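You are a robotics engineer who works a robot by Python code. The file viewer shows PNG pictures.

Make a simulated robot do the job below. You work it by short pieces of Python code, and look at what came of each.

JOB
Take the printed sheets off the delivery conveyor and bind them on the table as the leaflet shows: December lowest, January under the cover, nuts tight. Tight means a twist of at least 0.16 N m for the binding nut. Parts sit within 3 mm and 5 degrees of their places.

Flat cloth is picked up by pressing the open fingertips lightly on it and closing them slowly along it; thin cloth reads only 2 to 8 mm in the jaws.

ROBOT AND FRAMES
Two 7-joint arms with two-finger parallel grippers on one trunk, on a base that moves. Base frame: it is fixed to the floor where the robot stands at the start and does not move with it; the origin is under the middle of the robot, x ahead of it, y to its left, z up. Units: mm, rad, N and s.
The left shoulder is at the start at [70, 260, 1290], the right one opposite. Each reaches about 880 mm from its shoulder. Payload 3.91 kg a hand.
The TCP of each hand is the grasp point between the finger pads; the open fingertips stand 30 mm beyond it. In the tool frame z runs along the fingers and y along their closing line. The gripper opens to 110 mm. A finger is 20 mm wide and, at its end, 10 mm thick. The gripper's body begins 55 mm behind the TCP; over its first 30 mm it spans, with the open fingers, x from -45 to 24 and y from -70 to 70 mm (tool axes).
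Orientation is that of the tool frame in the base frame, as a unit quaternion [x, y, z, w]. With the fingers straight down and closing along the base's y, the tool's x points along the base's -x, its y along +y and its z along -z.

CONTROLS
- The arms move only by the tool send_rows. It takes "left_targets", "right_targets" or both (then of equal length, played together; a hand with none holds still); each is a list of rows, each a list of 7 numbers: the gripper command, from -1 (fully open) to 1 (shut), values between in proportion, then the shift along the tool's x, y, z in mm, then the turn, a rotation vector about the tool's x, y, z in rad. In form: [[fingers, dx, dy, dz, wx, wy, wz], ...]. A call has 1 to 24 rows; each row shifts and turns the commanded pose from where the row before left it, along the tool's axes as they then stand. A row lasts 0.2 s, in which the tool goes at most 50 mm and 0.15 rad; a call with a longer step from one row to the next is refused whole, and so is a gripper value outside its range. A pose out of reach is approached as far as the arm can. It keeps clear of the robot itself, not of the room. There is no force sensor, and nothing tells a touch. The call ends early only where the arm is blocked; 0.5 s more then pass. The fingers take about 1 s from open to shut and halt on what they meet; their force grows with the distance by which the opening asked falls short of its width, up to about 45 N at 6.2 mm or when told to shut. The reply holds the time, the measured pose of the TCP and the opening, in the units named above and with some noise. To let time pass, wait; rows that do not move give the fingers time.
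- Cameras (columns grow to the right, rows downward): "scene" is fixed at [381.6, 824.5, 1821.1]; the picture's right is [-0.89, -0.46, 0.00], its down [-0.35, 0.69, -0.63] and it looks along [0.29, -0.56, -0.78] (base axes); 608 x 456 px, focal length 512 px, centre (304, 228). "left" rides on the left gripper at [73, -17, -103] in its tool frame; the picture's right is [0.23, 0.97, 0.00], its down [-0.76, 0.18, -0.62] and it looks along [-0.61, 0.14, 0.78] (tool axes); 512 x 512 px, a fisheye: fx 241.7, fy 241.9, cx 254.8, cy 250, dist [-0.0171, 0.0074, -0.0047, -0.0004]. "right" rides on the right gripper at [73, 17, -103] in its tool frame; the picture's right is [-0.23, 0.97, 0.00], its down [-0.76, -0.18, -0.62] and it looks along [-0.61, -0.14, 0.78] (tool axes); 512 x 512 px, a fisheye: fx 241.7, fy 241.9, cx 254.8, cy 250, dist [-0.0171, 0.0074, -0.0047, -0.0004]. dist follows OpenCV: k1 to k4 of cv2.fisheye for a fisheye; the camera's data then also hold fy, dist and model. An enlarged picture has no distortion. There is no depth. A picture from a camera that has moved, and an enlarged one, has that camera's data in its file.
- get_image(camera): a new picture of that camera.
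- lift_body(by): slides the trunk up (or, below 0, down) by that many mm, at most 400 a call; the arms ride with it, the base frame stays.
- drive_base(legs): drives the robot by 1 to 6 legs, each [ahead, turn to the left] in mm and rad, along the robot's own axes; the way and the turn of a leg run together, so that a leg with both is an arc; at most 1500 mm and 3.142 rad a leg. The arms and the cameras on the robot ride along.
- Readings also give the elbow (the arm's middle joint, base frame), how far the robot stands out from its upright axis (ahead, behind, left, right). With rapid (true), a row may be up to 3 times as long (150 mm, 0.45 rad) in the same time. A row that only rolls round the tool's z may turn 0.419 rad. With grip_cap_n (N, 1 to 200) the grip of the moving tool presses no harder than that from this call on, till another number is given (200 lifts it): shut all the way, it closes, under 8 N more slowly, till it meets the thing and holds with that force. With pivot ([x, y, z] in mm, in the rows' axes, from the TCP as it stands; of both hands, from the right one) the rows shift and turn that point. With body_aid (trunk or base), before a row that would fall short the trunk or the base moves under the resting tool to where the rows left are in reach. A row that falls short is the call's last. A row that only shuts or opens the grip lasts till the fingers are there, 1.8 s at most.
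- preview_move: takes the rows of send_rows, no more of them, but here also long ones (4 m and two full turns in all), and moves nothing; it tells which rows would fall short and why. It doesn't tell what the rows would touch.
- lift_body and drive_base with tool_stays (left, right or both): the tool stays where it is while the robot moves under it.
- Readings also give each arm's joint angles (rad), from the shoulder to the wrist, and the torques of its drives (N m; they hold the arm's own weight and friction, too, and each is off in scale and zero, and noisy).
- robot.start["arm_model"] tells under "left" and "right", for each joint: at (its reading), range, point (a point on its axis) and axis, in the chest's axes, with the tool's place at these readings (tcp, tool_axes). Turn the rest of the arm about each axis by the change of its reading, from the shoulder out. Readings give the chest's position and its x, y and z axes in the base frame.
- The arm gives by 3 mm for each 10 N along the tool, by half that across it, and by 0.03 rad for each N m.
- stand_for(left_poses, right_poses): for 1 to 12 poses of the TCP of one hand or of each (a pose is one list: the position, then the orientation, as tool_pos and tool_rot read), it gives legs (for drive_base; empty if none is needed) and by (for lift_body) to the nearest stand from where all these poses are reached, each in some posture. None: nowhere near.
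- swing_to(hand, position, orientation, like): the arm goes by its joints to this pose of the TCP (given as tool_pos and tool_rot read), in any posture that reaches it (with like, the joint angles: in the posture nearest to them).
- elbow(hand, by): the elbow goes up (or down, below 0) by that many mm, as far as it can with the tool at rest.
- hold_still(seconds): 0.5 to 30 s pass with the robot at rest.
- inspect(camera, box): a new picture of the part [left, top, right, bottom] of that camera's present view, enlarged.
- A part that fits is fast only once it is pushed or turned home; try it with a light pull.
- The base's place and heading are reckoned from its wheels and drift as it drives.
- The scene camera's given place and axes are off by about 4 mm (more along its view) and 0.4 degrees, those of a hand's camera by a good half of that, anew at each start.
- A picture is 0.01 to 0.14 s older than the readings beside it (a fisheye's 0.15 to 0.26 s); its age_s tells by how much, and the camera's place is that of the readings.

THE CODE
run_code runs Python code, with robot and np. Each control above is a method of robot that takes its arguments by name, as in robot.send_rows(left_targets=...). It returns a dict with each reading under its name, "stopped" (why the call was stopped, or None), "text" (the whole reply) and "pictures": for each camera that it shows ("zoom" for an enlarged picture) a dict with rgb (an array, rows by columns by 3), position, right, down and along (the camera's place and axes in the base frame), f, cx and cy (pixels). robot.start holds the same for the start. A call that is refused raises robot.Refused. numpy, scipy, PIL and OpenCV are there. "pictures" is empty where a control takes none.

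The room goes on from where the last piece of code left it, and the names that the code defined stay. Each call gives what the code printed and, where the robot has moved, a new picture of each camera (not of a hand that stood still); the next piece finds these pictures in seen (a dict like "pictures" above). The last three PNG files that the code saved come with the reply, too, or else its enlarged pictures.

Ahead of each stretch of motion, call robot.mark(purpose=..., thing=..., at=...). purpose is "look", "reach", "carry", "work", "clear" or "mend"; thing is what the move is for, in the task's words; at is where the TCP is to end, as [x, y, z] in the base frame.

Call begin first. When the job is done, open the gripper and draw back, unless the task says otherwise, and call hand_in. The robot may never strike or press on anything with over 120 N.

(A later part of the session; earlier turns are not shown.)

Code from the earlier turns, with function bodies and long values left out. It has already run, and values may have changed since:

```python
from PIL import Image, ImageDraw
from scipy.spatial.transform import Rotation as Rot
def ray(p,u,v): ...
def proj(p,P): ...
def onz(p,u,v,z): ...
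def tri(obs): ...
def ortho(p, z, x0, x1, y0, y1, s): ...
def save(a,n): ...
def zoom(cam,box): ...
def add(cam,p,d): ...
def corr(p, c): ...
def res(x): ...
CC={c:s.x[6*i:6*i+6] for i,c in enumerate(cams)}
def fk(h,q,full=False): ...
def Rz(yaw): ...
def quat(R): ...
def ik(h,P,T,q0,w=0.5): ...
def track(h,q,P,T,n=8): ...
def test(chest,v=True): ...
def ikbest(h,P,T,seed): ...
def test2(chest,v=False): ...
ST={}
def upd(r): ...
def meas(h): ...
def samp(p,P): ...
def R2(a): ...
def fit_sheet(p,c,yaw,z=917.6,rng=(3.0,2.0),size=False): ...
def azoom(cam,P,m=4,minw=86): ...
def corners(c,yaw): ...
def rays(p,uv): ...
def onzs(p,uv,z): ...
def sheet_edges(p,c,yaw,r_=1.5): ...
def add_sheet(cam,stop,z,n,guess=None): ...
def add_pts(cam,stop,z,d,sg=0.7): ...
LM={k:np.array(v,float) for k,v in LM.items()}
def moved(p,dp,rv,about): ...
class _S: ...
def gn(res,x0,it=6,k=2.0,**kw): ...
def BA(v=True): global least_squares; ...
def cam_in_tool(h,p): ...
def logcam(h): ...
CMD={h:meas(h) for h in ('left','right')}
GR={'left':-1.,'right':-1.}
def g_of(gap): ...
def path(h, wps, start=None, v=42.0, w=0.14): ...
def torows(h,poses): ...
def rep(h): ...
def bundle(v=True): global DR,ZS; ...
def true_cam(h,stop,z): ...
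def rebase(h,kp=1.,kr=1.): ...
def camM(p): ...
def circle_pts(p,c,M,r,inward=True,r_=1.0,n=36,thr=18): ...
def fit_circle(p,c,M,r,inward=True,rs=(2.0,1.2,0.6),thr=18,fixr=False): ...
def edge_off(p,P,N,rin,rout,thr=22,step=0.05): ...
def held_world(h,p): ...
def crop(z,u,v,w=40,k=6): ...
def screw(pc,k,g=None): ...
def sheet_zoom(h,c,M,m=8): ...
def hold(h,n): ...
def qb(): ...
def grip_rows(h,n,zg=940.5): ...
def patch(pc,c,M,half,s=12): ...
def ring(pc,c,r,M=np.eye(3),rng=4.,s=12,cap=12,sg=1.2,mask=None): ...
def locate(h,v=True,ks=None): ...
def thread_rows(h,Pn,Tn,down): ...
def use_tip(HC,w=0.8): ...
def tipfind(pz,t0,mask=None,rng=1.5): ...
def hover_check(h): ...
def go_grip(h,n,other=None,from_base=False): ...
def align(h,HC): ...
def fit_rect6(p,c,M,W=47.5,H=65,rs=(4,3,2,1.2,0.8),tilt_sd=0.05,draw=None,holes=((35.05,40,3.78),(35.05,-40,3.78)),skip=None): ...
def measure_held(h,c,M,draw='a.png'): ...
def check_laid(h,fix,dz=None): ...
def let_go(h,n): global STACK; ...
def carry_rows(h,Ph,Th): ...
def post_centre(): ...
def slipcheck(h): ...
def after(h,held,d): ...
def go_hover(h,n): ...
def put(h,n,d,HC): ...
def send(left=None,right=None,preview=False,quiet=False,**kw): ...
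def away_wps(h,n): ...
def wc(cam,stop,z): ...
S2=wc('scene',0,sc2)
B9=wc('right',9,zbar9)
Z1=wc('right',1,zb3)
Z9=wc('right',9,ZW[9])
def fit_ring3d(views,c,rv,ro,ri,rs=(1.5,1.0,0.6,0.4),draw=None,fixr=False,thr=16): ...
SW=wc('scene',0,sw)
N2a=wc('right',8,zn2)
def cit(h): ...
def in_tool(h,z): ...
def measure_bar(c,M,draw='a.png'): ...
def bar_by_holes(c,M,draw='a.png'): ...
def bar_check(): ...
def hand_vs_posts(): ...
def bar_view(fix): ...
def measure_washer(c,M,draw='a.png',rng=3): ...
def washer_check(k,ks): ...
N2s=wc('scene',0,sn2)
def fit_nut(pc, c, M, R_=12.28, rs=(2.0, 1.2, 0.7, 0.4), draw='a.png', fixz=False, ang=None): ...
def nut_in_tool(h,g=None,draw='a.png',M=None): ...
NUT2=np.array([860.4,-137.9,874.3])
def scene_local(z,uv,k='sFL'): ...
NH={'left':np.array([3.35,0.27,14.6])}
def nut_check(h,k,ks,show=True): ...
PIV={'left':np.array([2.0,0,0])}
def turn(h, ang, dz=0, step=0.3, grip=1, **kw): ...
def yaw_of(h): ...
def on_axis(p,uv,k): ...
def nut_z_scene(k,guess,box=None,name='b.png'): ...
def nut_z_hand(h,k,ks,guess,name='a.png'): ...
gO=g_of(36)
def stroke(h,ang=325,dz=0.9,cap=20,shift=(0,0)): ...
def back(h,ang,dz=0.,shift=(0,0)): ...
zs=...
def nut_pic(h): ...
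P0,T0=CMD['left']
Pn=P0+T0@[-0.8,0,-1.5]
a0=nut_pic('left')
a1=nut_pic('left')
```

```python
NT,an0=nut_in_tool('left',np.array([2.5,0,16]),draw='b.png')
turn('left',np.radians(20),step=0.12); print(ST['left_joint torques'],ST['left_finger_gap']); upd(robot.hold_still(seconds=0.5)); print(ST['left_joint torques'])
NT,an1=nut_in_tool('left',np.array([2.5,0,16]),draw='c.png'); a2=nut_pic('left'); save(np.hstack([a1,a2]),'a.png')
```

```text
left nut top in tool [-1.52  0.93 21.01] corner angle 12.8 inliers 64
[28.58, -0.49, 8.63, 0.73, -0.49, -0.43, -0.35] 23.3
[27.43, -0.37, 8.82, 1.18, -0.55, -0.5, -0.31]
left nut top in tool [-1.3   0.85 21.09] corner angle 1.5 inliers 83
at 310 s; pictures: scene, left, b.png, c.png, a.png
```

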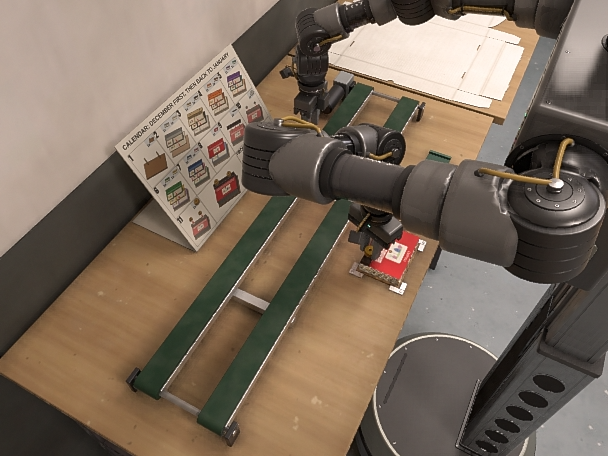

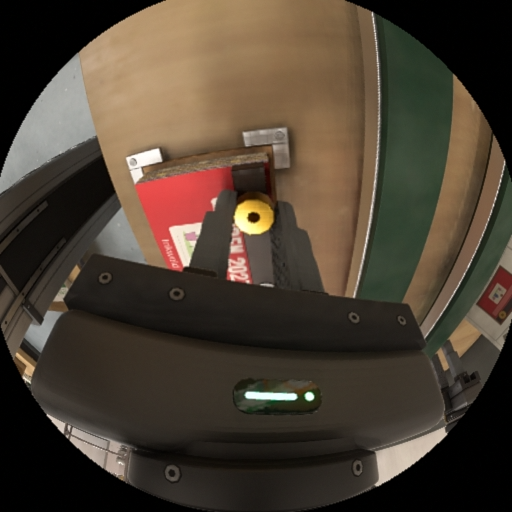

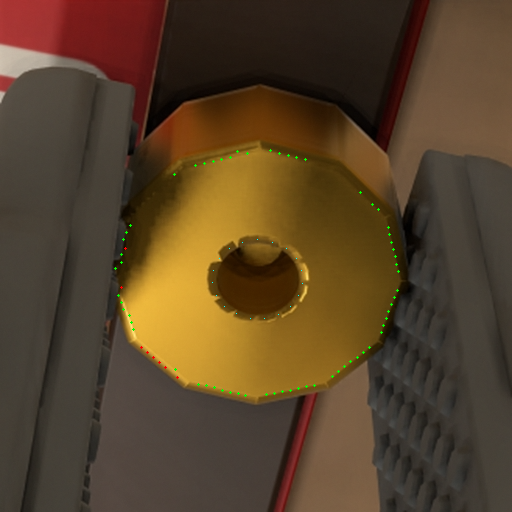

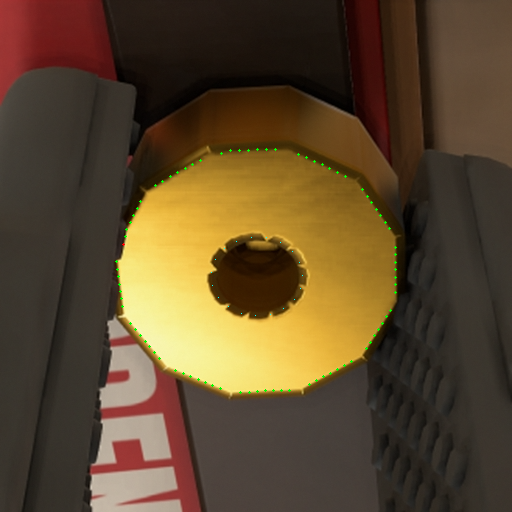

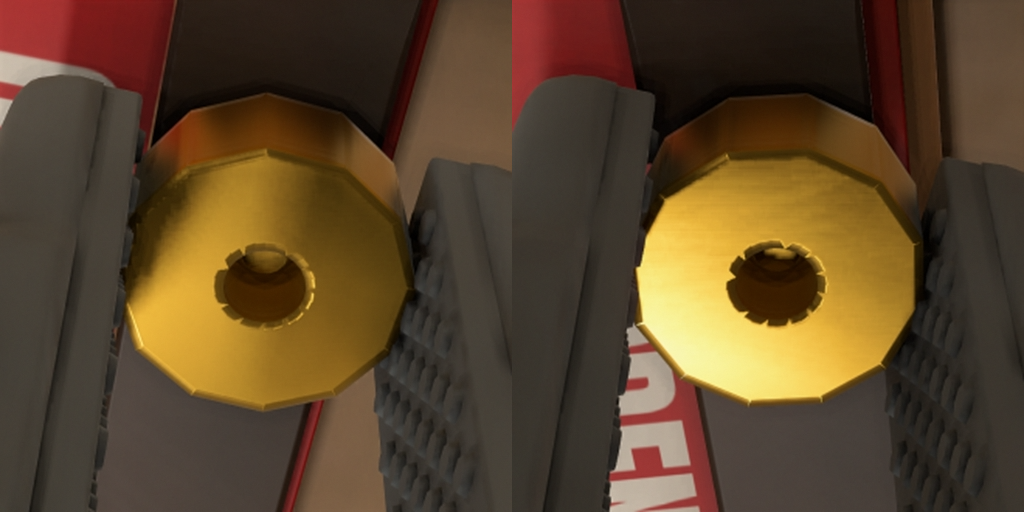

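```python
print('spot',tri([(SW,547,155),(Z1,69,153),(Z9,750-512,415)]))
print('light spot',tri([(SW,507,311),(Z1,218,70)]))
print('tray bottom corner',tri([(S2,125,353),(B9,380,228)]))
zr_=azoom('right',[NUT2],minw=60); save(zr_['rgb'],'a.png')
pr_=corr(zr_,CC['right']); sn2=zoom('scene',[298,125,324,148]); save(sn2['rgb'],'b.png')
sb=zoom('scene',[342,240,392,285]); save(sb['rgb'],'c.png')
```

```text
spot (array([ 465.1707, -274.8263,  861.5783]), [0.25, 0.69, 0.81])
light spot (array([ 457.1594, -214.5095,  859.5139]), [0.24, 0.24])
tray bottom corner (array([542.3692, -55.0684, 850.5508]), [4.17, 4.17])
at 310 s; pictures: a.png, b.png, c.png
```

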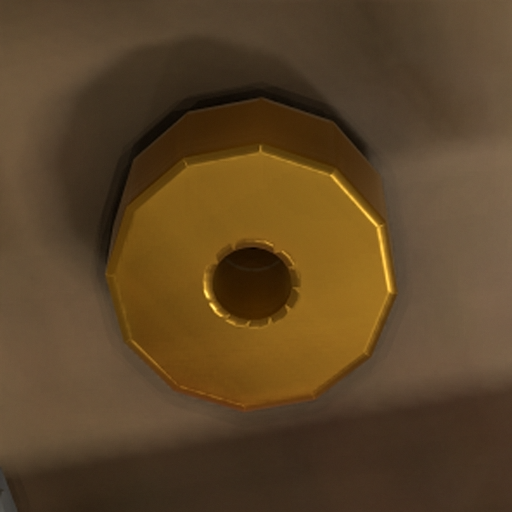

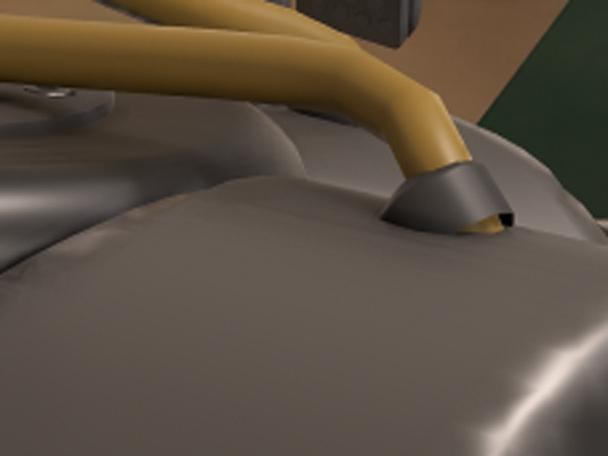

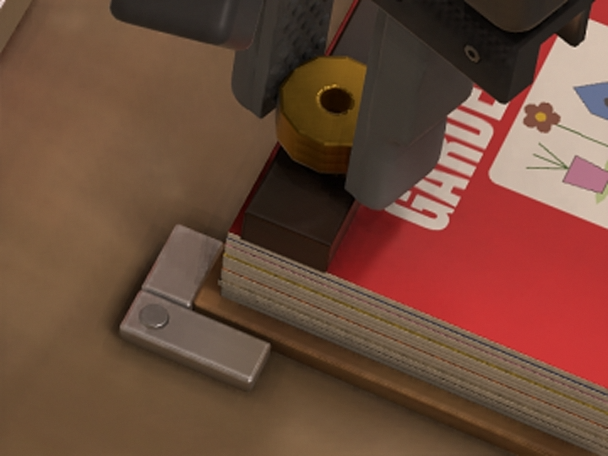

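```python
NT2,an=nut_in_tool('right',np.array([0.,0,50]),draw='b.png')
pr_=corr(zr_,CC['right']); hh,_=ring(pr_,onz(pr_,252,284,874),3.35,rng=.7,s=20); uvh=proj(pr_,hh)
X,e=tri([(pr_,*uvh),(N2s,297.5,235),(N2a,243.5,296)]); print(X,e)
pt=in_tool('right',zr_); o,dd=ray(pt,*uvh)
for zz in (873.2,874.2,875.2): print(zz,o+dd*np.linalg.norm(onz(pr_,*uvh,zz)-pr_['position']))
```

```text
right nut top in tool [-3.45 -3.85 55.69] corner angle 12.5 inliers 82
[ 859.8517 -137.2716  875.7602] [0.22, 0.32, 0.41]
873.2 [-1.4878 -3.242  51.5   ]
874.2 [-1.0082 -3.1137 50.502 ]
875.2 [-0.5286 -2.9854 49.5039]
at 310 s; pictures: b.png
```

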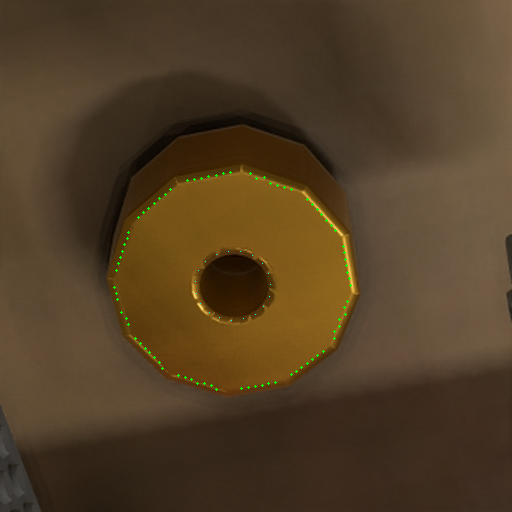

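```python
s=robot.get_image(camera='scene')['pictures']['scene']['rgb']
l=robot.get_image(camera='left')['pictures']['left']['rgb']
r_=robot.get_image(camera='right')['pictures']['right']['rgb']
save(s,'a.png'); save(np.hstack([l,r_]),'b.png')
c,ang=nut_in_tool('right',np.array([-0.5,-3.,49.3]),draw='c.png')
```

```text
right nut top in tool [-3.37 -3.79 55.41] corner angle 13.4 inliers 83
at 310 s; pictures: a.png, b.png, c.png
```

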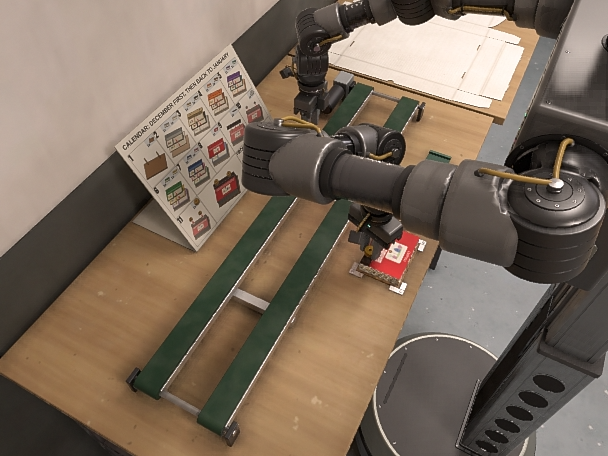

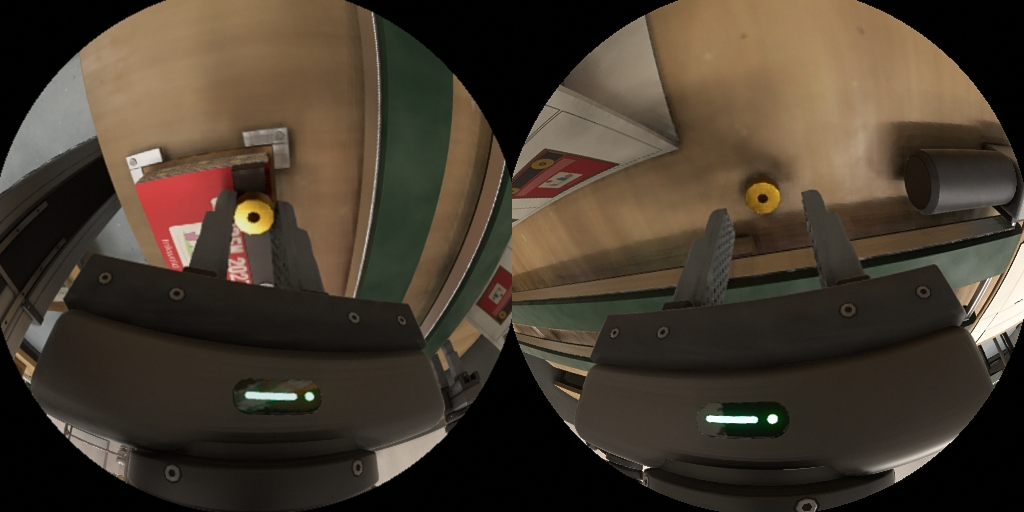

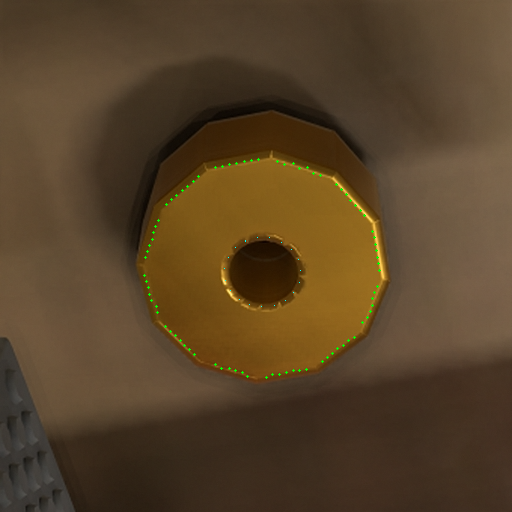

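```python
tgt=np.array([555.,470,952])
robot.mark(purpose='clear',thing='binding nut (left post)',at=list(tgt))
P,T=CMD['left']
pl=[(P,T,gO)]
send(left=pl,quiet=True)
pl=path('left',[(P+[0,0,30],None,gO,20.),(P+[0,50,42],Rz(np.radians(240)),gO),(np.array([555.,400,972]),Rz(np.radians(205)),gO),(tgt,Rz(np.radians(200)),gO,30.)])
print(len(pl)); print(send(left=pl,preview=True))
send(left=pl)
upd(robot.hold_still(seconds=0.5))
z=azoom('left',[LM['tL']+[0,0,-3]],minw=50); save(z['rgb'],'a.png')
z2=zoom('scene',[340,205,425,290]); save(z2['rgb'],'b.png')
```

```text
10
every row is in reach
left t 313.2 pos [553.3 470.5 950.5] err [-1.7  0.5 -1.5] rot err [-0.0043  0.0013 -0.0013] gap 36.3 q [1.431, 0.962, -2.147, 2.236, -1.038, -0.469, -0.049]
at 314 s; pictures: scene, left, a.png, b.png
```

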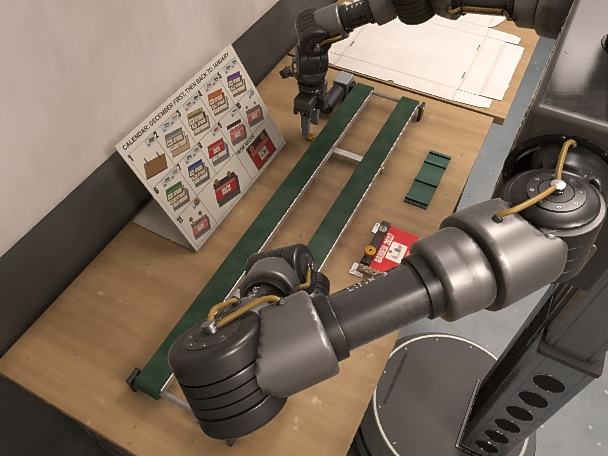

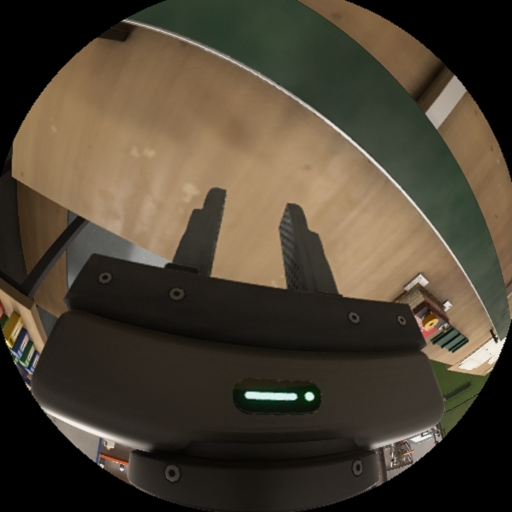

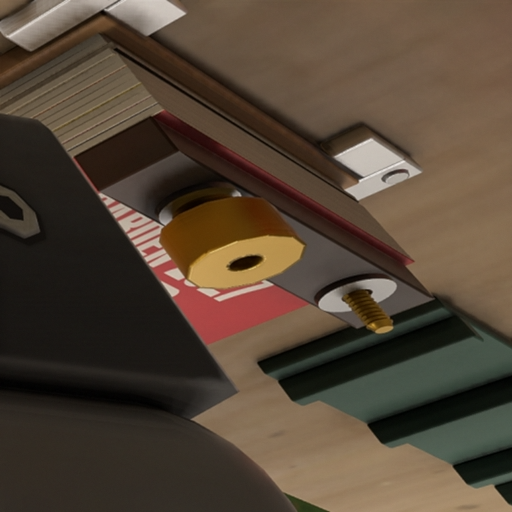

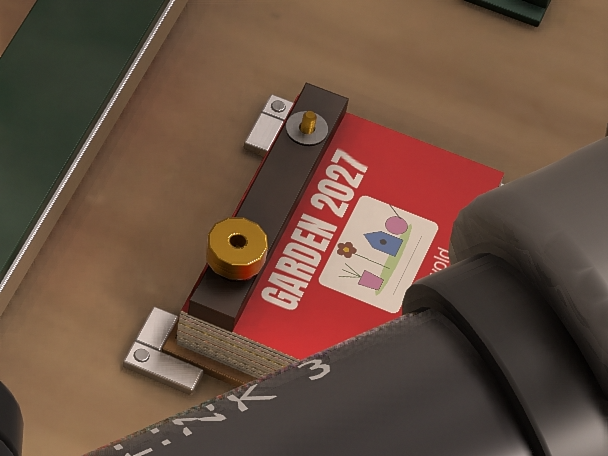

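```python
z=azoom('left',[LM['tL']+[0,0,-3]],minw=30); 
im=Image.fromarray(z['rgb']).rotate(200,Image.BICUBIC).resize((900,900),Image.BICUBIC); a=np.array(im).astype(float); save(255*(a/255)**0.7,'a.png')
z2=zoom('scene',[285,110,345,160]); save(z2['rgb'],'b.png')
z3=zoom('scene',[225,120,295,190]); save(z3['rgb'],'c.png')
```

```text
at 314 s; pictures: a.png, b.png, c.png
```

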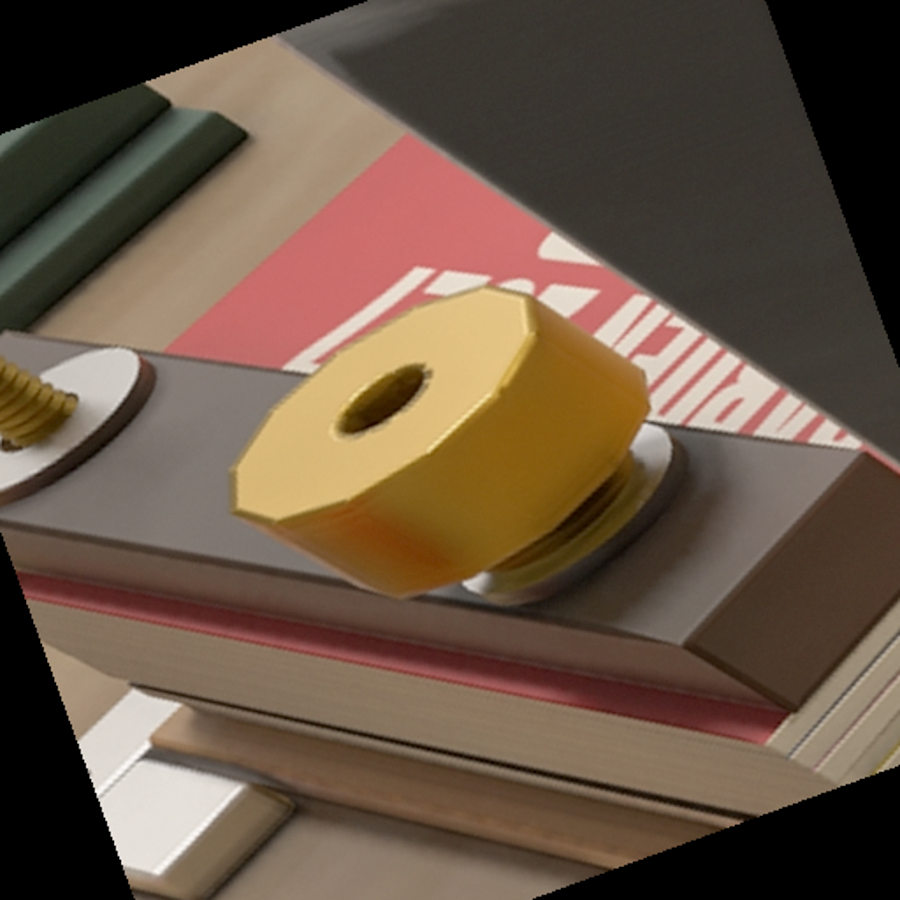

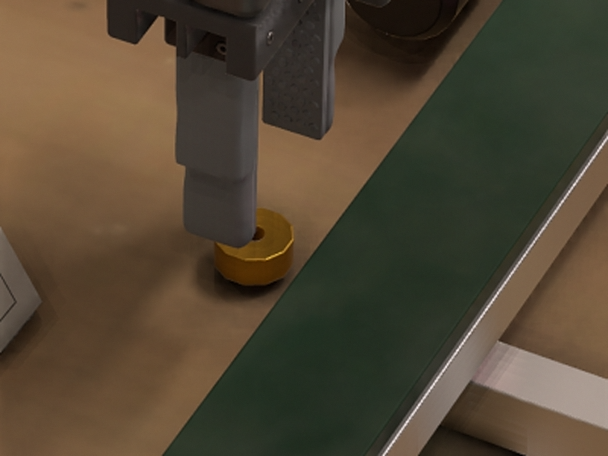

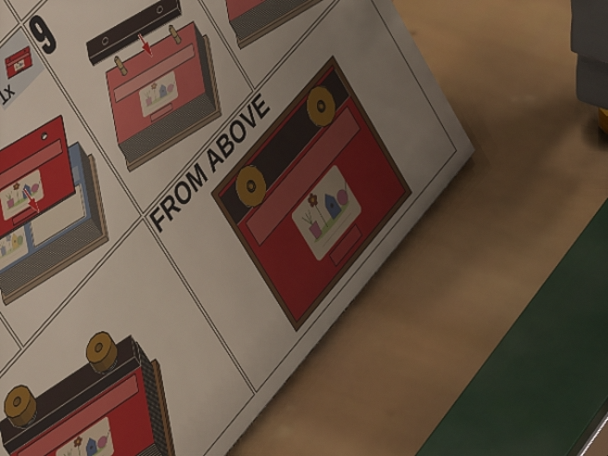

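```python
Ss=wc('scene',0,z2)
Xs=[]
for i in range(4):
    p=robot.get_image(camera='right')['pictures']['right']; uv=proj(in_tool('right',p),[-0.5,-3,49.3])
    zn=zoom('right',[uv[0]-35,uv[1]-35,uv[0]+35,uv[1]+35]); pz=corr(zn,CC['right']); pt=in_tool('right',zn)
    F=np.diag([1.,-1,-1]); q=dict(pt)
    for k in ('position','right','down','along'): q[k]=F@pt[k]
    hh,sc=ring(q,F@np.array([-0.5,-3,49.3]),3.35,rng=2.5,s=16); uvh=proj(q,hh)
    X,e=tri([(Ss,257,233),(pz,*uvh)]); 
    W=camM(pz)@camM(pt).T; Xt=pt['position']+W.T@(X-pz['position'])
    print((F@hh).round(2),round(sc,1),X.round(1),e,Xt.round(2))
print(meas('right'))
```

```text
[-1.06 -3.31 49.3 ] 9.0 [ 858.9 -136.   876.5] [0.89, 0.89] [-1.23 -2.63 48.02]
[-1.06 -3.31 49.3 ] 9.6 [ 858.9 -136.   876.5] [0.89, 0.89] [-1.23 -2.63 48.02]
[-1.06 -3.31 49.3 ] 9.1 [ 858.9 -136.   876.5] [0.89, 0.89] [-1.23 -2.63 48.02]
[-1.06 -3.31 49.3 ] 9.3 [ 858.9 -136.   876.5] [0.89, 0.89] [-1.23 -2.63 48.02]
(array([ 860.7, -139.4,  923.7]), array([[ 0.9993,  0.038 ,  0.006 ],
       [ 0.038 , -0.9993,  0.0021],
       [ 0.006 , -0.0019, -1.    ]]))
at 314 s; pictures: 1153_zoom.png, 1155_zoom.png, 1157_zoom.png
```

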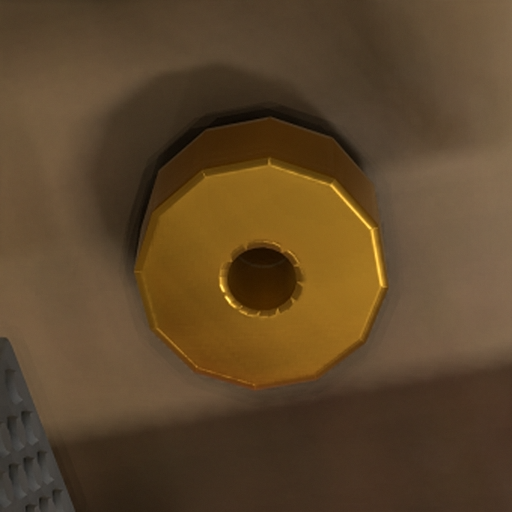

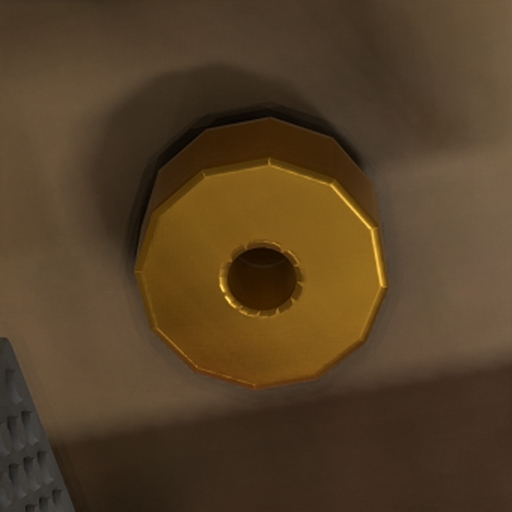

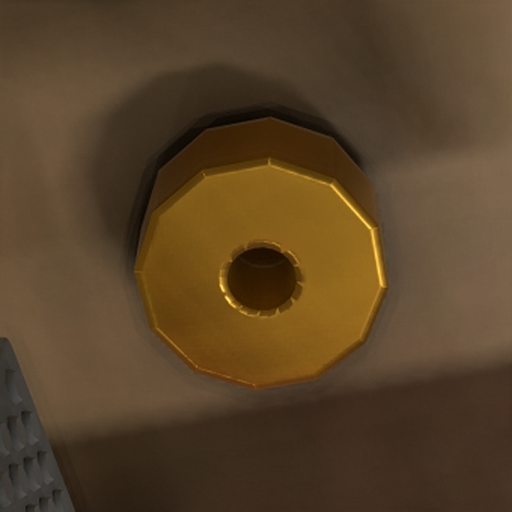

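```python
P,T=CMD['right']; G=P+T@[-1.0,-3.0,32.8]
robot.mark(purpose='reach',thing='binding nut',at=list(G))
pr=[(G+[0,0,d],T,gO) for d in (22,12,6,2.5,0.8,0)]
send(right=pr)
upd(robot.hold_still(seconds=0.5))
def hole_in_tool(h,g,name='a.png'):
    p=robot.get_image(camera=h)['pictures'][h]; uv=proj(in_tool(h,p),g)
    zn=zoom(h,[uv[0]-35,uv[1]-38,uv[0]+35,uv[1]+32]); pt=in_tool(h,zn)
    F=np.diag([1.,-1,-1]); q=dict(pt)
    for k in ('position','right','down','along'): q[k]=F@pt[k]
    hh,sc=ring(q,F@np.array(g,float),3.35,rng=3,s=16); u,v=proj(q,hh)
    J=Image.fromarray(zn['rgb']); ImageDraw.Draw(J).ellipse([u-1,v-1,u+1,v+1],fill='lime'); J.save(name)
    print('hole in tool',(F@hh).round(2),round(sc,1)); return F@hh
hole_in_tool('right',[0.3,0,16])
nut_in_tool('right',np.array([0.3,0,16.]),draw='b.png'); rep('right')
```

```text
right t 315.4 pos [ 858.8 -137.5  889.5] err [-0.47 -2.55  0.  ] rot err [ 0.0021 -0.004  -0.0076] gap 38.2 q [1.311, 0.216, -2.046, 0.707, -1.019, 0.211, -1.002]
hole in tool [ 0.36 -0.88 16.  ] 5.1
right nut top in tool [ 0.13 -1.19 16.98] corner angle 12.6 inliers 54
right t 315.9 pos [ 859.  -137.6  889.5] err [-0.27 -2.65  0.  ] rot err [ 0.0021 -0.004  -0.0076] gap 38.2 q [1.311, 0.216, -2.046, 0.705, -1.019, 0.213, -1.002]
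at 316 s; pictures: scene, right, a.png, b.png
```

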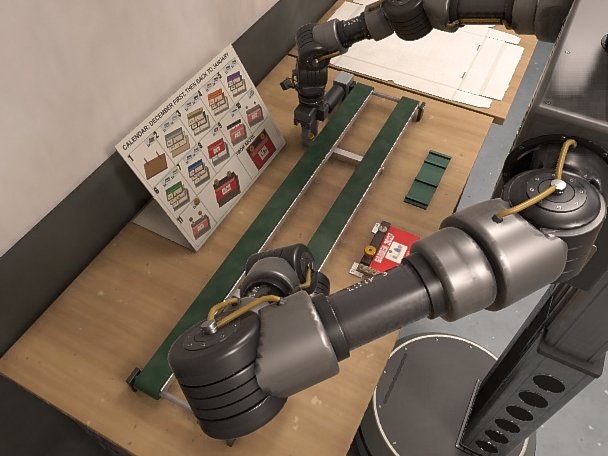

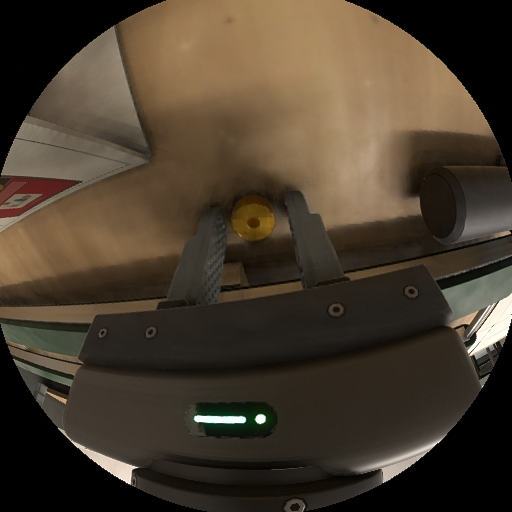

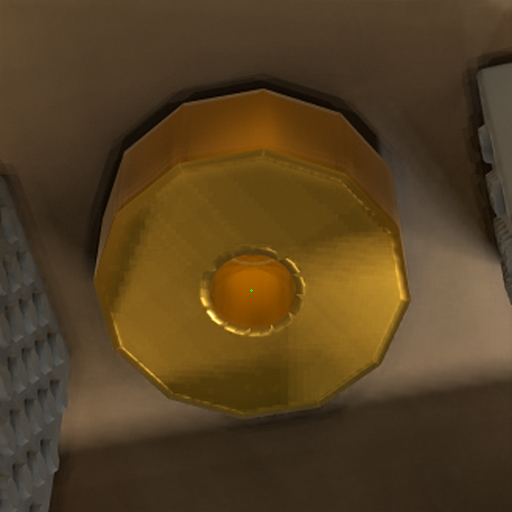

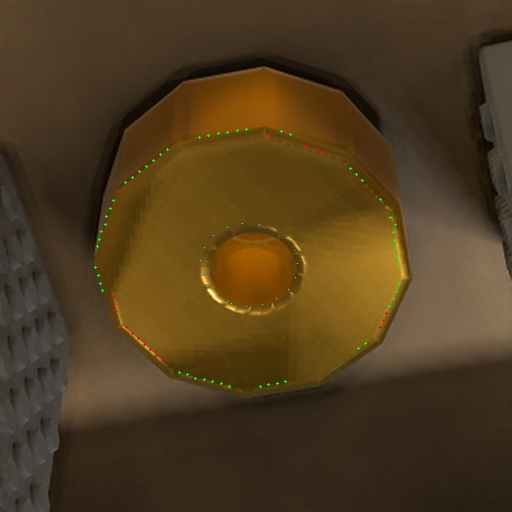

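```python
P,T=CMD['right']
send(right=[(P,T,1)],grip_cap_n=20)
print(ST['right_finger_gap'])
assert 22<ST['right_finger_gap']<26.5
H=np.array([548.3,96.4,951.])
robot.mark(purpose='carry',thing='binding nut',at=[548.3,96.4,938])
Y=lambda d:Rz(np.radians(d))
pr=path('right',[(P+[0,0,12],None,1,12.),(P+[0,0,62],None,1,30.),(P+[-20,15,85],Y(-160),1),(np.array([720.,-25,978]),Y(-95),1),(np.array([600.,62,972]),Y(-25),1),(H+[0,0,10],Y(12),1),(H,None,1,5.)])
print(len(pr)); print(send(right=pr,preview=True))
send(right=pr)
upd(robot.hold_still(seconds=0.5))
hole_in_tool('right',[0.3,0,16]); rep('right')
z=azoom('left',[LM['tR']+[0,0,8]],minw=40); save(np.array(Image.fromarray(z['rgb']).rotate(160,Image.BICUBIC)),'b.png')
```

```text
right t 317.6 pos [ 860.5 -137.3  890.9] err [ 1.23 -2.35  1.4 ] rot err [ 0.002  -0.002  -0.0076] gap 22.6 q [1.311, 0.213, -2.047, 0.698, -1.021, 0.216, -1.004]
22.6
29
every row is in reach
right t 324.0 pos [547.6  96.3 950.1] err [-0.7 -0.1 -0.9] rot err [ 0.      0.     -0.0051] gap 22.4 q [1.504, -0.129, -2.215, 1.99, -1.0, -0.307, -2.873]
hole in tool [ 0.11 -0.44 16.  ] 10.6
right t 324.5 pos [547.5  96.4 950.5] err [-0.8  0.  -0.5] rot err [ 0.      0.     -0.0051] gap 22.4 q [1.504, -0.129, -2.215, 1.991, -1.002, -0.307, -2.871]
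at 325 s; pictures: scene, right, a.png, b.png
```

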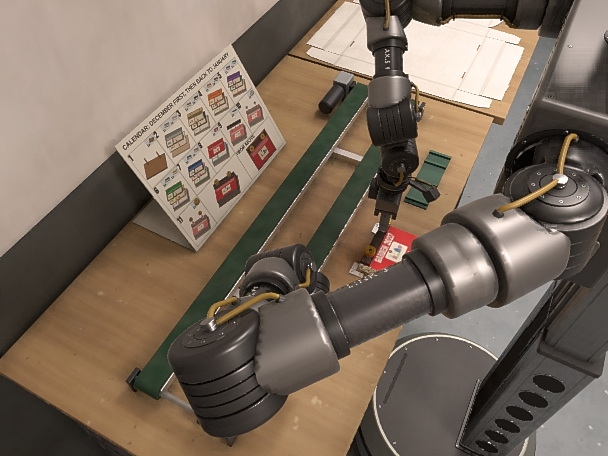

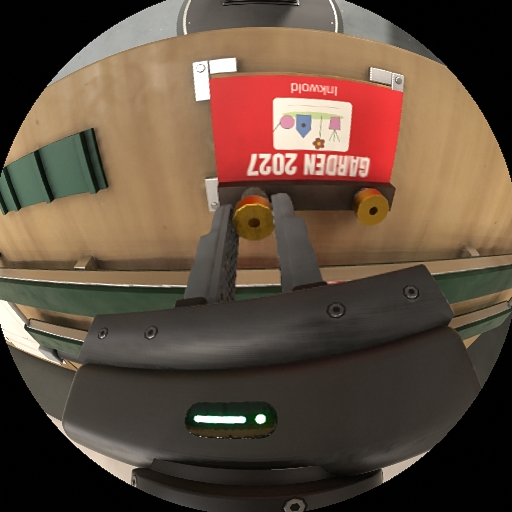

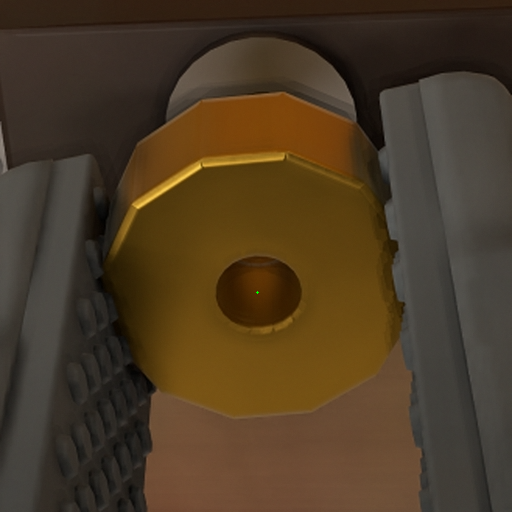

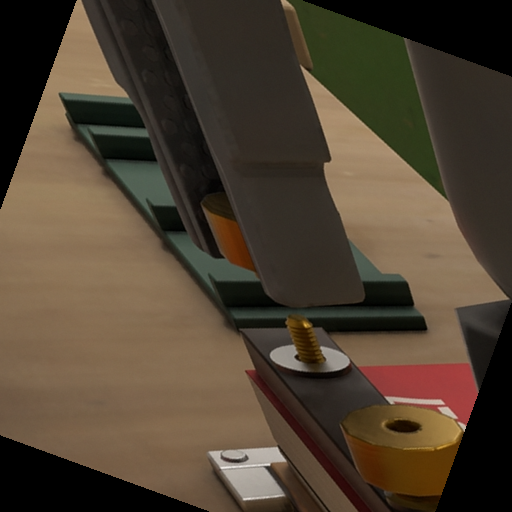

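```python
NH['right']=np.array([0.11,-0.44,16.]); PIV['right']=np.zeros(3)
X,X2,W=nut_check('right','tR',('sNL','sNR','sFR'))
zl=azoom('left',[LM['tR']+[0,0,10]],minw=40); save(zl['rgb'],'b.png')
pl_=corr(zl,CC['left'])
print(proj(pl_,LM['tR']),proj(pl_,X), pl_['position'])
nut_in_tool('right',np.array([0.1,-0.4,16.]),draw='c.png')
```

```text
sNL [1.5  1.83 0.  ] 10.3; sNR [0.92 0.58 0.  ] 15.4; sFR [1.42 0.5  0.  ] 8.8; camera fix [-1.1342 -0.6965 -0.874  -0.0008 -0.0002  0.0023]
hole moved in view by [0.05 0.05 0.  ] 10.1
hand says: rim - tip [-0.82 -0.66 21.58] tool axis [ 0.002 -0.001 -1.   ]
both say: rim - tip [-1.37 -0.85 23.63] [0.65, 0.65] 0.2
[187.5544 197.2611] [255.5401 281.5104] [ 616.0996  510.8457 1054.8406]
right nut top in tool [-0.87 -0.57 17.22] corner angle 7.3 inliers 61
at 325 s; pictures: a.png, b.png, c.png
```

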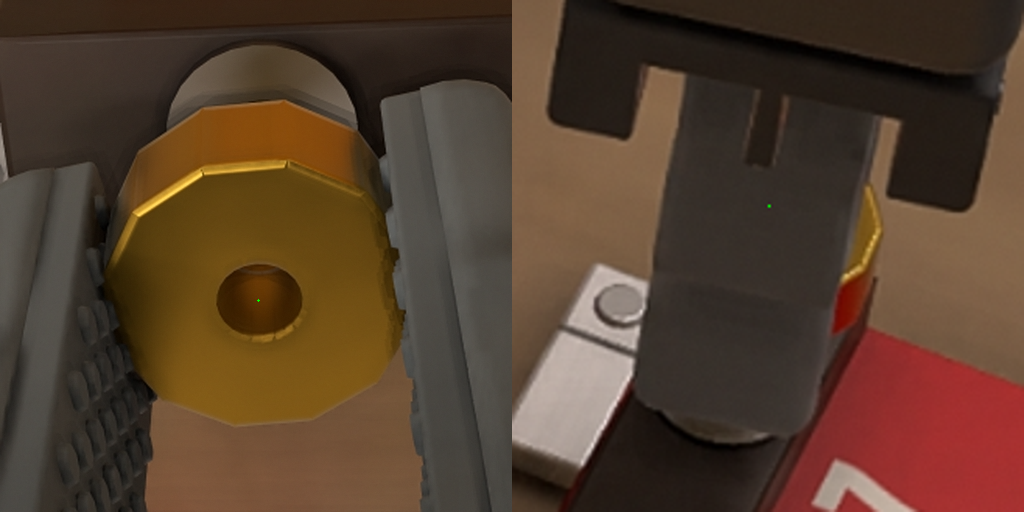

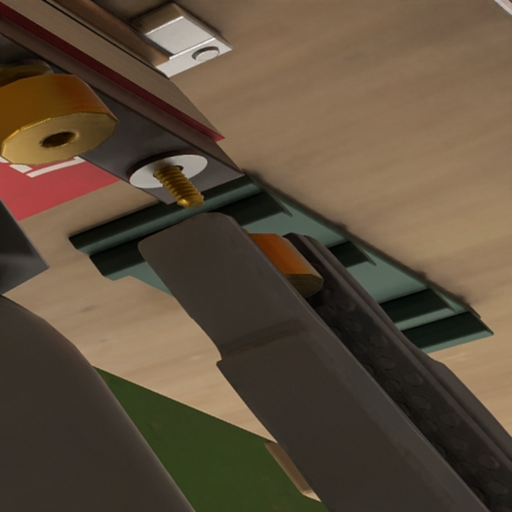

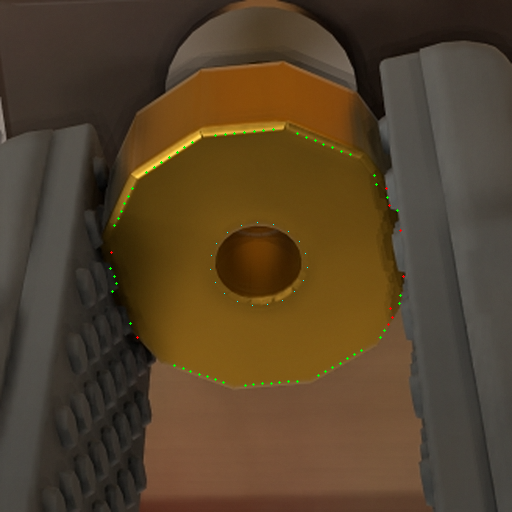

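```python
def prism(X,W,ang,r=12.4,hh=11.3):
    # corners of the nut; ang as nut_in_tool gives it
    a=np.radians(ang+30*np.arange(13)); F=np.diag([1.,-1,-1])
    top=np.array([X+W@(F@[r*np.cos(t),r*np.sin(t),0]) for t in a]); return top,top+W[:,2]*hh
def over(z,pc,X,W,ang,crop=None,sc=3,extra=(),off=(0,0),r=12.4):
    I=Image.fromarray((255*(z['rgb']/255.)**0.7).astype(np.uint8)); c=proj(pc,X+W[:,2]*8)+off; w=crop or 120
    x0,y0=int(c[0]-w),int(c[1]-w); I=I.crop((x0,y0,x0+2*w,y0+2*w)).resize((2*w*sc,2*w*sc),Image.BICUBIC); d=ImageDraw.Draw(I)
    f=lambda P:[tuple(((proj(pc,p)+off-[x0,y0])+0.5)*sc) for p in P]
    t,b=prism(X,W,ang,r)
    d.line(f(t),fill='lime'); d.line(f(b),fill='cyan')
    for p in f(extra): d.ellipse([p[0]-2,p[1]-2,p[0]+2,p[1]+2],fill='red')
    return np.array(I)
fix,_=locate('right',ks=('sNL','sNR','sFR'))
p=robot.get_image(camera='right')['pictures']['right']; uv=proj(in_tool('right',p),NH['right'])
zr=zoom('right',[uv[0]-40,uv[1]-45,uv[0]+40,uv[1]+35]); pr_=fix(zr)
sn=zoom('scene',[358,198,413,258]); Ss=wc('scene',0,sn)
# left camera: fix on the right washer and on nut 1
wz=903.5
cw,s1=ring(pl_,np.array([*LM['tR'][:2],wz]),9.0,rng=3); print('washer',cw,s1)
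circ=lambda c,r:[c+[r*np.cos(t),r*np.sin(t),0] for t in np.linspace(0,6.28,24)]
save(over(zl,pl_,X,W,7.3,crop=140,extra=circ(np.array([*LM['tR'][:2],wz]),9.)+[LM['tR']]),'a.png')
save(over(sn,Ss,X,W,7.3,crop=130,extra=circ(np.array([*LM['tR'][:2],wz]),9.)),'b.png')
save(over(zr,pr_,X,W,7.3,crop=240,sc=2,extra=circ(np.array([*LM['tR'][:2],wz]),9.)),'c.png')
```

```text
sNL [1.5  1.83 0.  ] 10.2; sNR [0.92 0.58 0.  ] 15.5; sFR [1.42 0.5  0.  ] 8.8; camera fix [-1.1342 -0.6965 -0.874  -0.0008 -0.0002  0.0023]
washer [547.3067  93.53   903.5   ] 2.2304928934068147
at 325 s; pictures: a.png, b.png, c.png
```

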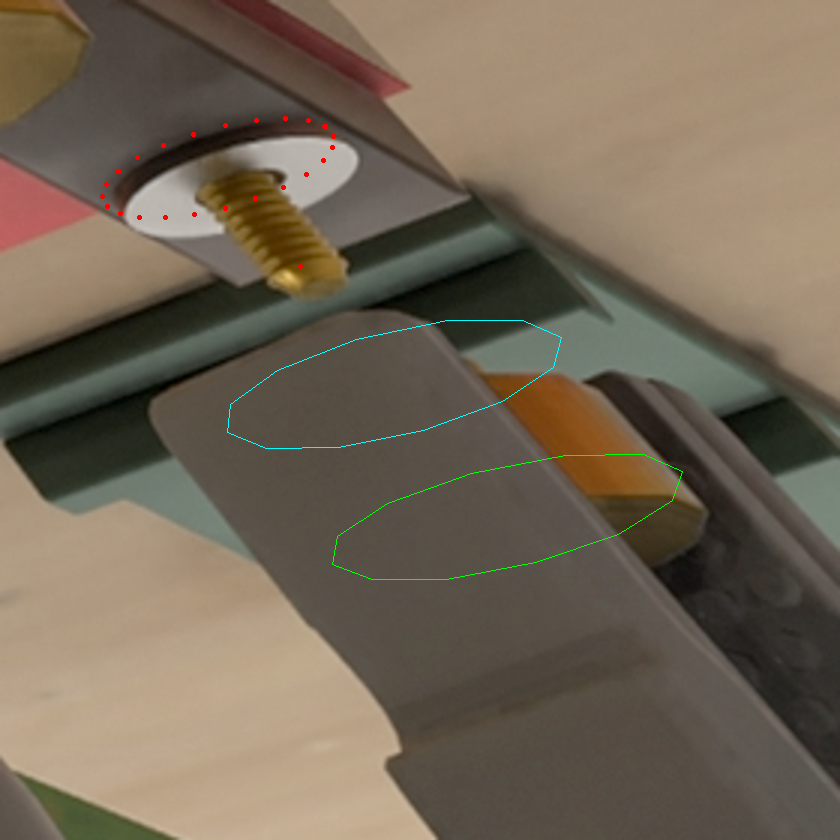

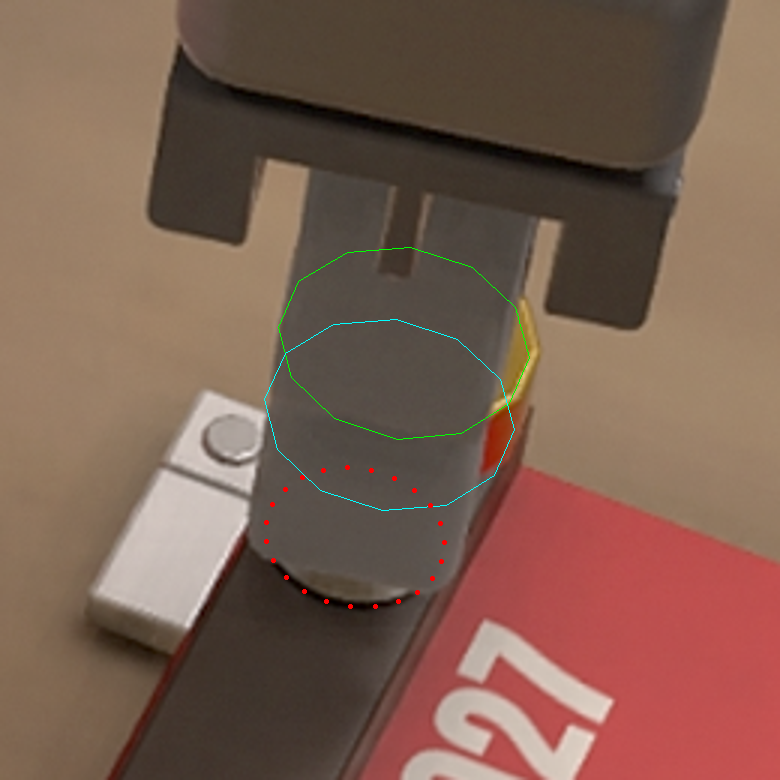

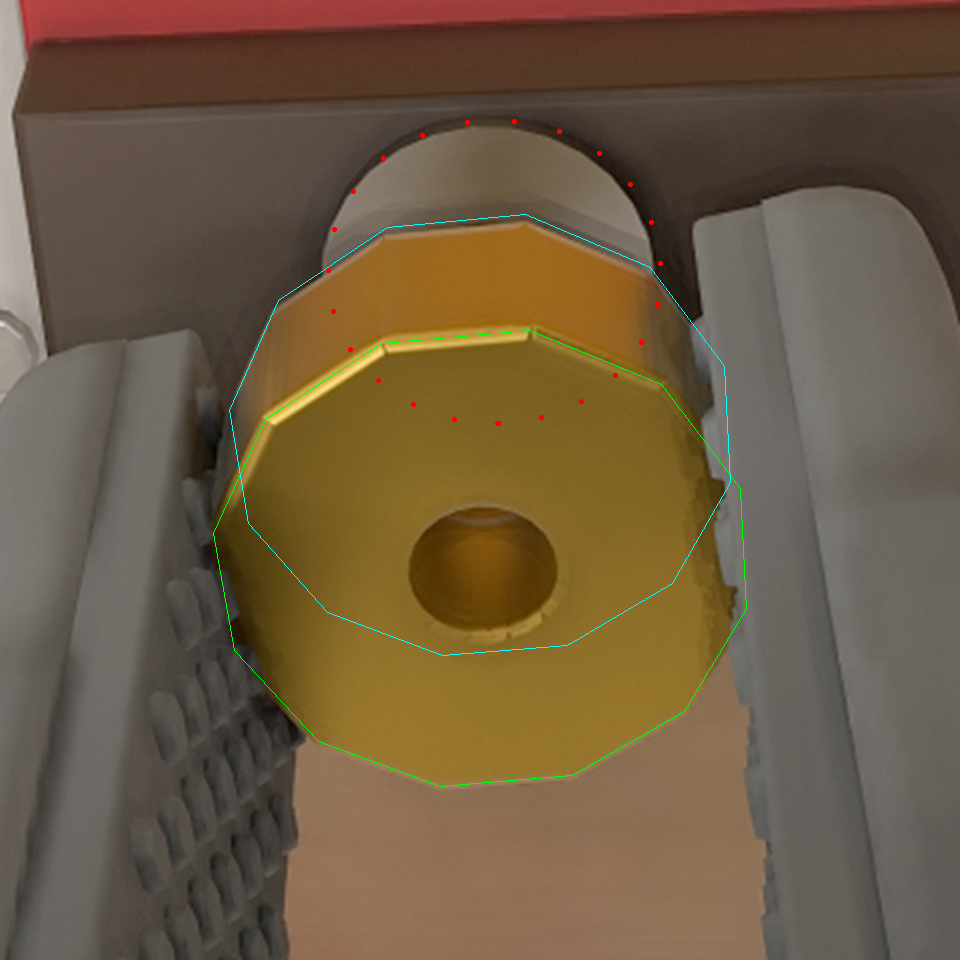

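```python
NH['right']=np.array([1.03,-0.22,14.5])
P,T=CMD['right']; G=P+[1.1,0.7,-6.8]
send(right=[(G+[0,0,d],T,1) for d in (3.5,1.5,0.4,0)])
upd(robot.hold_still(seconds=0.5))
def look2(ang=7.3,ks=('sNL','sNR','sFR')):
    global zl,pl_,zr,pr_,sn,Ss
    fix,_=locate('right',ks=ks)
    p=robot.get_image(camera='right')['pictures']['right']; uv=proj(in_tool('right',p),NH['right'])
    zr=zoom('right',[uv[0]-40,uv[1]-45,uv[0]+40,uv[1]+35]); pr_=fix(zr); pt=in_tool('right',zr)
    W=camM(pr_)@camM(pt).T; X=pr_['position']+W@(NH['right']-pt['position'])
    hh,sc=ring(pr_,X,3.35,rng=2.5,s=20); print('hole moved in view by',(hh-X).round(2),round(sc,1))
    print('rim - tip',(X-LM['tR']).round(2),'axis',W[:,2].round(3))
    zl=azoom('left',[LM['tR']+[0,0,10]],minw=40); pl_=corr(zl,CC['left'])
    sn=zoom('scene',[358,198,413,258]); Ss=wc('scene',0,sn)
    ex=circ(np.array([*LM['tR'][:2],wz]),9.)
    A=over(zl,pl_,X,W,ang,crop=128,sc=2,extra=ex+[LM['tR']],off=np.array([7.3,6.2]))
    B=over(sn,Ss,X,W,ang,crop=128,sc=2,extra=ex)
    C=over(zr,pr_,X,W,ang,crop=256,sc=1,extra=ex)
    save(np.hstack([A,B,C]),'a.png'); return X,W
X,W=look2()
```

```text
right t 325.5 pos [548.9  96.3 946.5] err [-0.5 -0.8  2.3] rot err [-0.002  -0.0002 -0.0051] gap 22.4 q [1.494, -0.131, -2.222, 1.977, -0.997, -0.312, -2.883]
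sNL [0.33 2.25 0.  ] 10.2; sNR [ 0.   -0.17  0.  ] 15.1; sFR [ 1.25 -0.17  0.  ] 7.9; camera fix [-0.3842 -0.177  -2.1099 -0.0011 -0.0007  0.0015]
hole moved in view by [-0.05  0.    0.  ] 11.2
rim - tip [-1.29 -0.38 17.89] axis [ 0.001 -0.001 -1.   ]
at 326 s; pictures: scene, right, a.png
```

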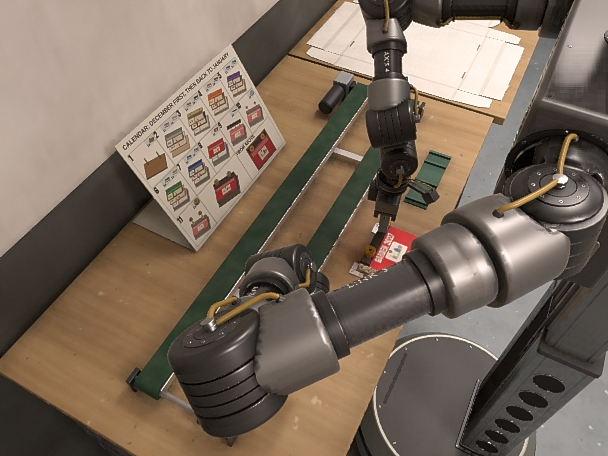

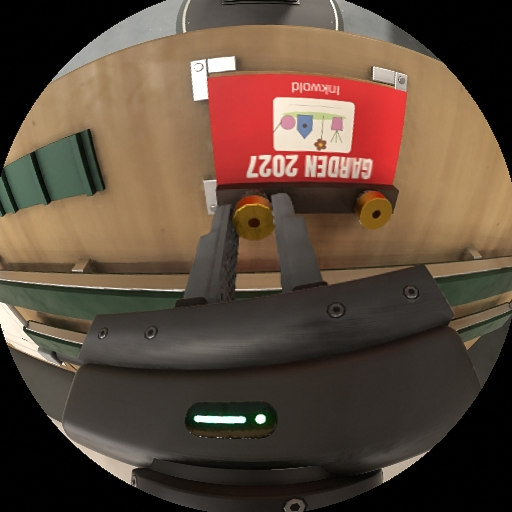

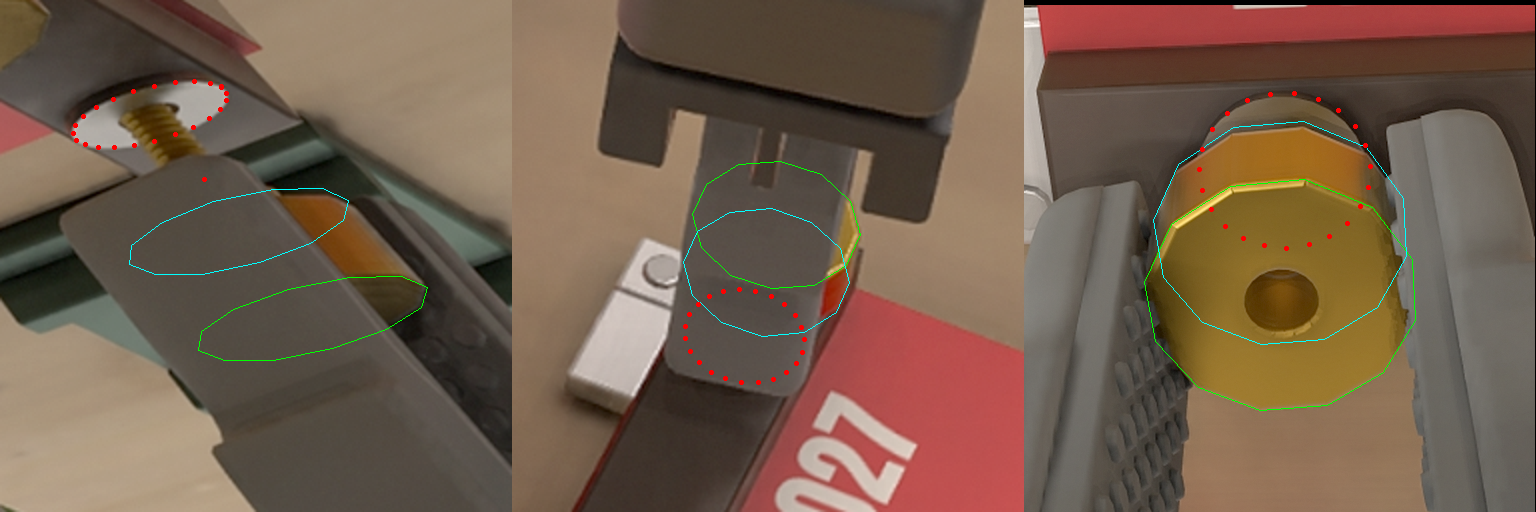

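```python
P,T=CMD['right']; G=P+[1.0,0.4,-8.0]
send(right=[(G+[0,0,d],T,1) for d in (7.5,6.5,5,3.5,2,0.8,0)])
upd(robot.hold_still(seconds=0.5))
X,W=look2(); rep('right'); print(ST['right_joint torques'])
```

```text
right t 327.5 pos [550.5  96.1 938.8] err [ 0.1 -1.4  2.6] rot err [ 0.002   0.0002 -0.0031] gap 22.4 q [1.477, -0.129, -2.231, 1.955, -0.988, -0.318, -2.904]
sNL [1.08 0.25 0.  ] 10.5; sNR [ 0.42 -0.67  0.  ] 15.4; sFR [ 0.67 -0.67  0.  ] 7.9; camera fix [-0.6898  0.4072 -0.4384 -0.0001 -0.0006  0.0026]
hole moved in view by [0. 0. 0.] 11.7
rim - tip [ 0.28 -0.15 10.35] axis [ 0.001  0.001 -1.   ]
right t 328.0 pos [550.5  96.1 938.8] err [ 0.1 -1.4  2.6] rot err [ 0.0018  0.0022 -0.0031] gap 22.4 q [1.478, -0.129, -2.231, 1.955, -0.988, -0.318, -2.904]
[16.51, -0.49, 5.8, 1.38, 0.07, -0.09, 0.01]
at 328 s; pictures: scene, right, a.png
```

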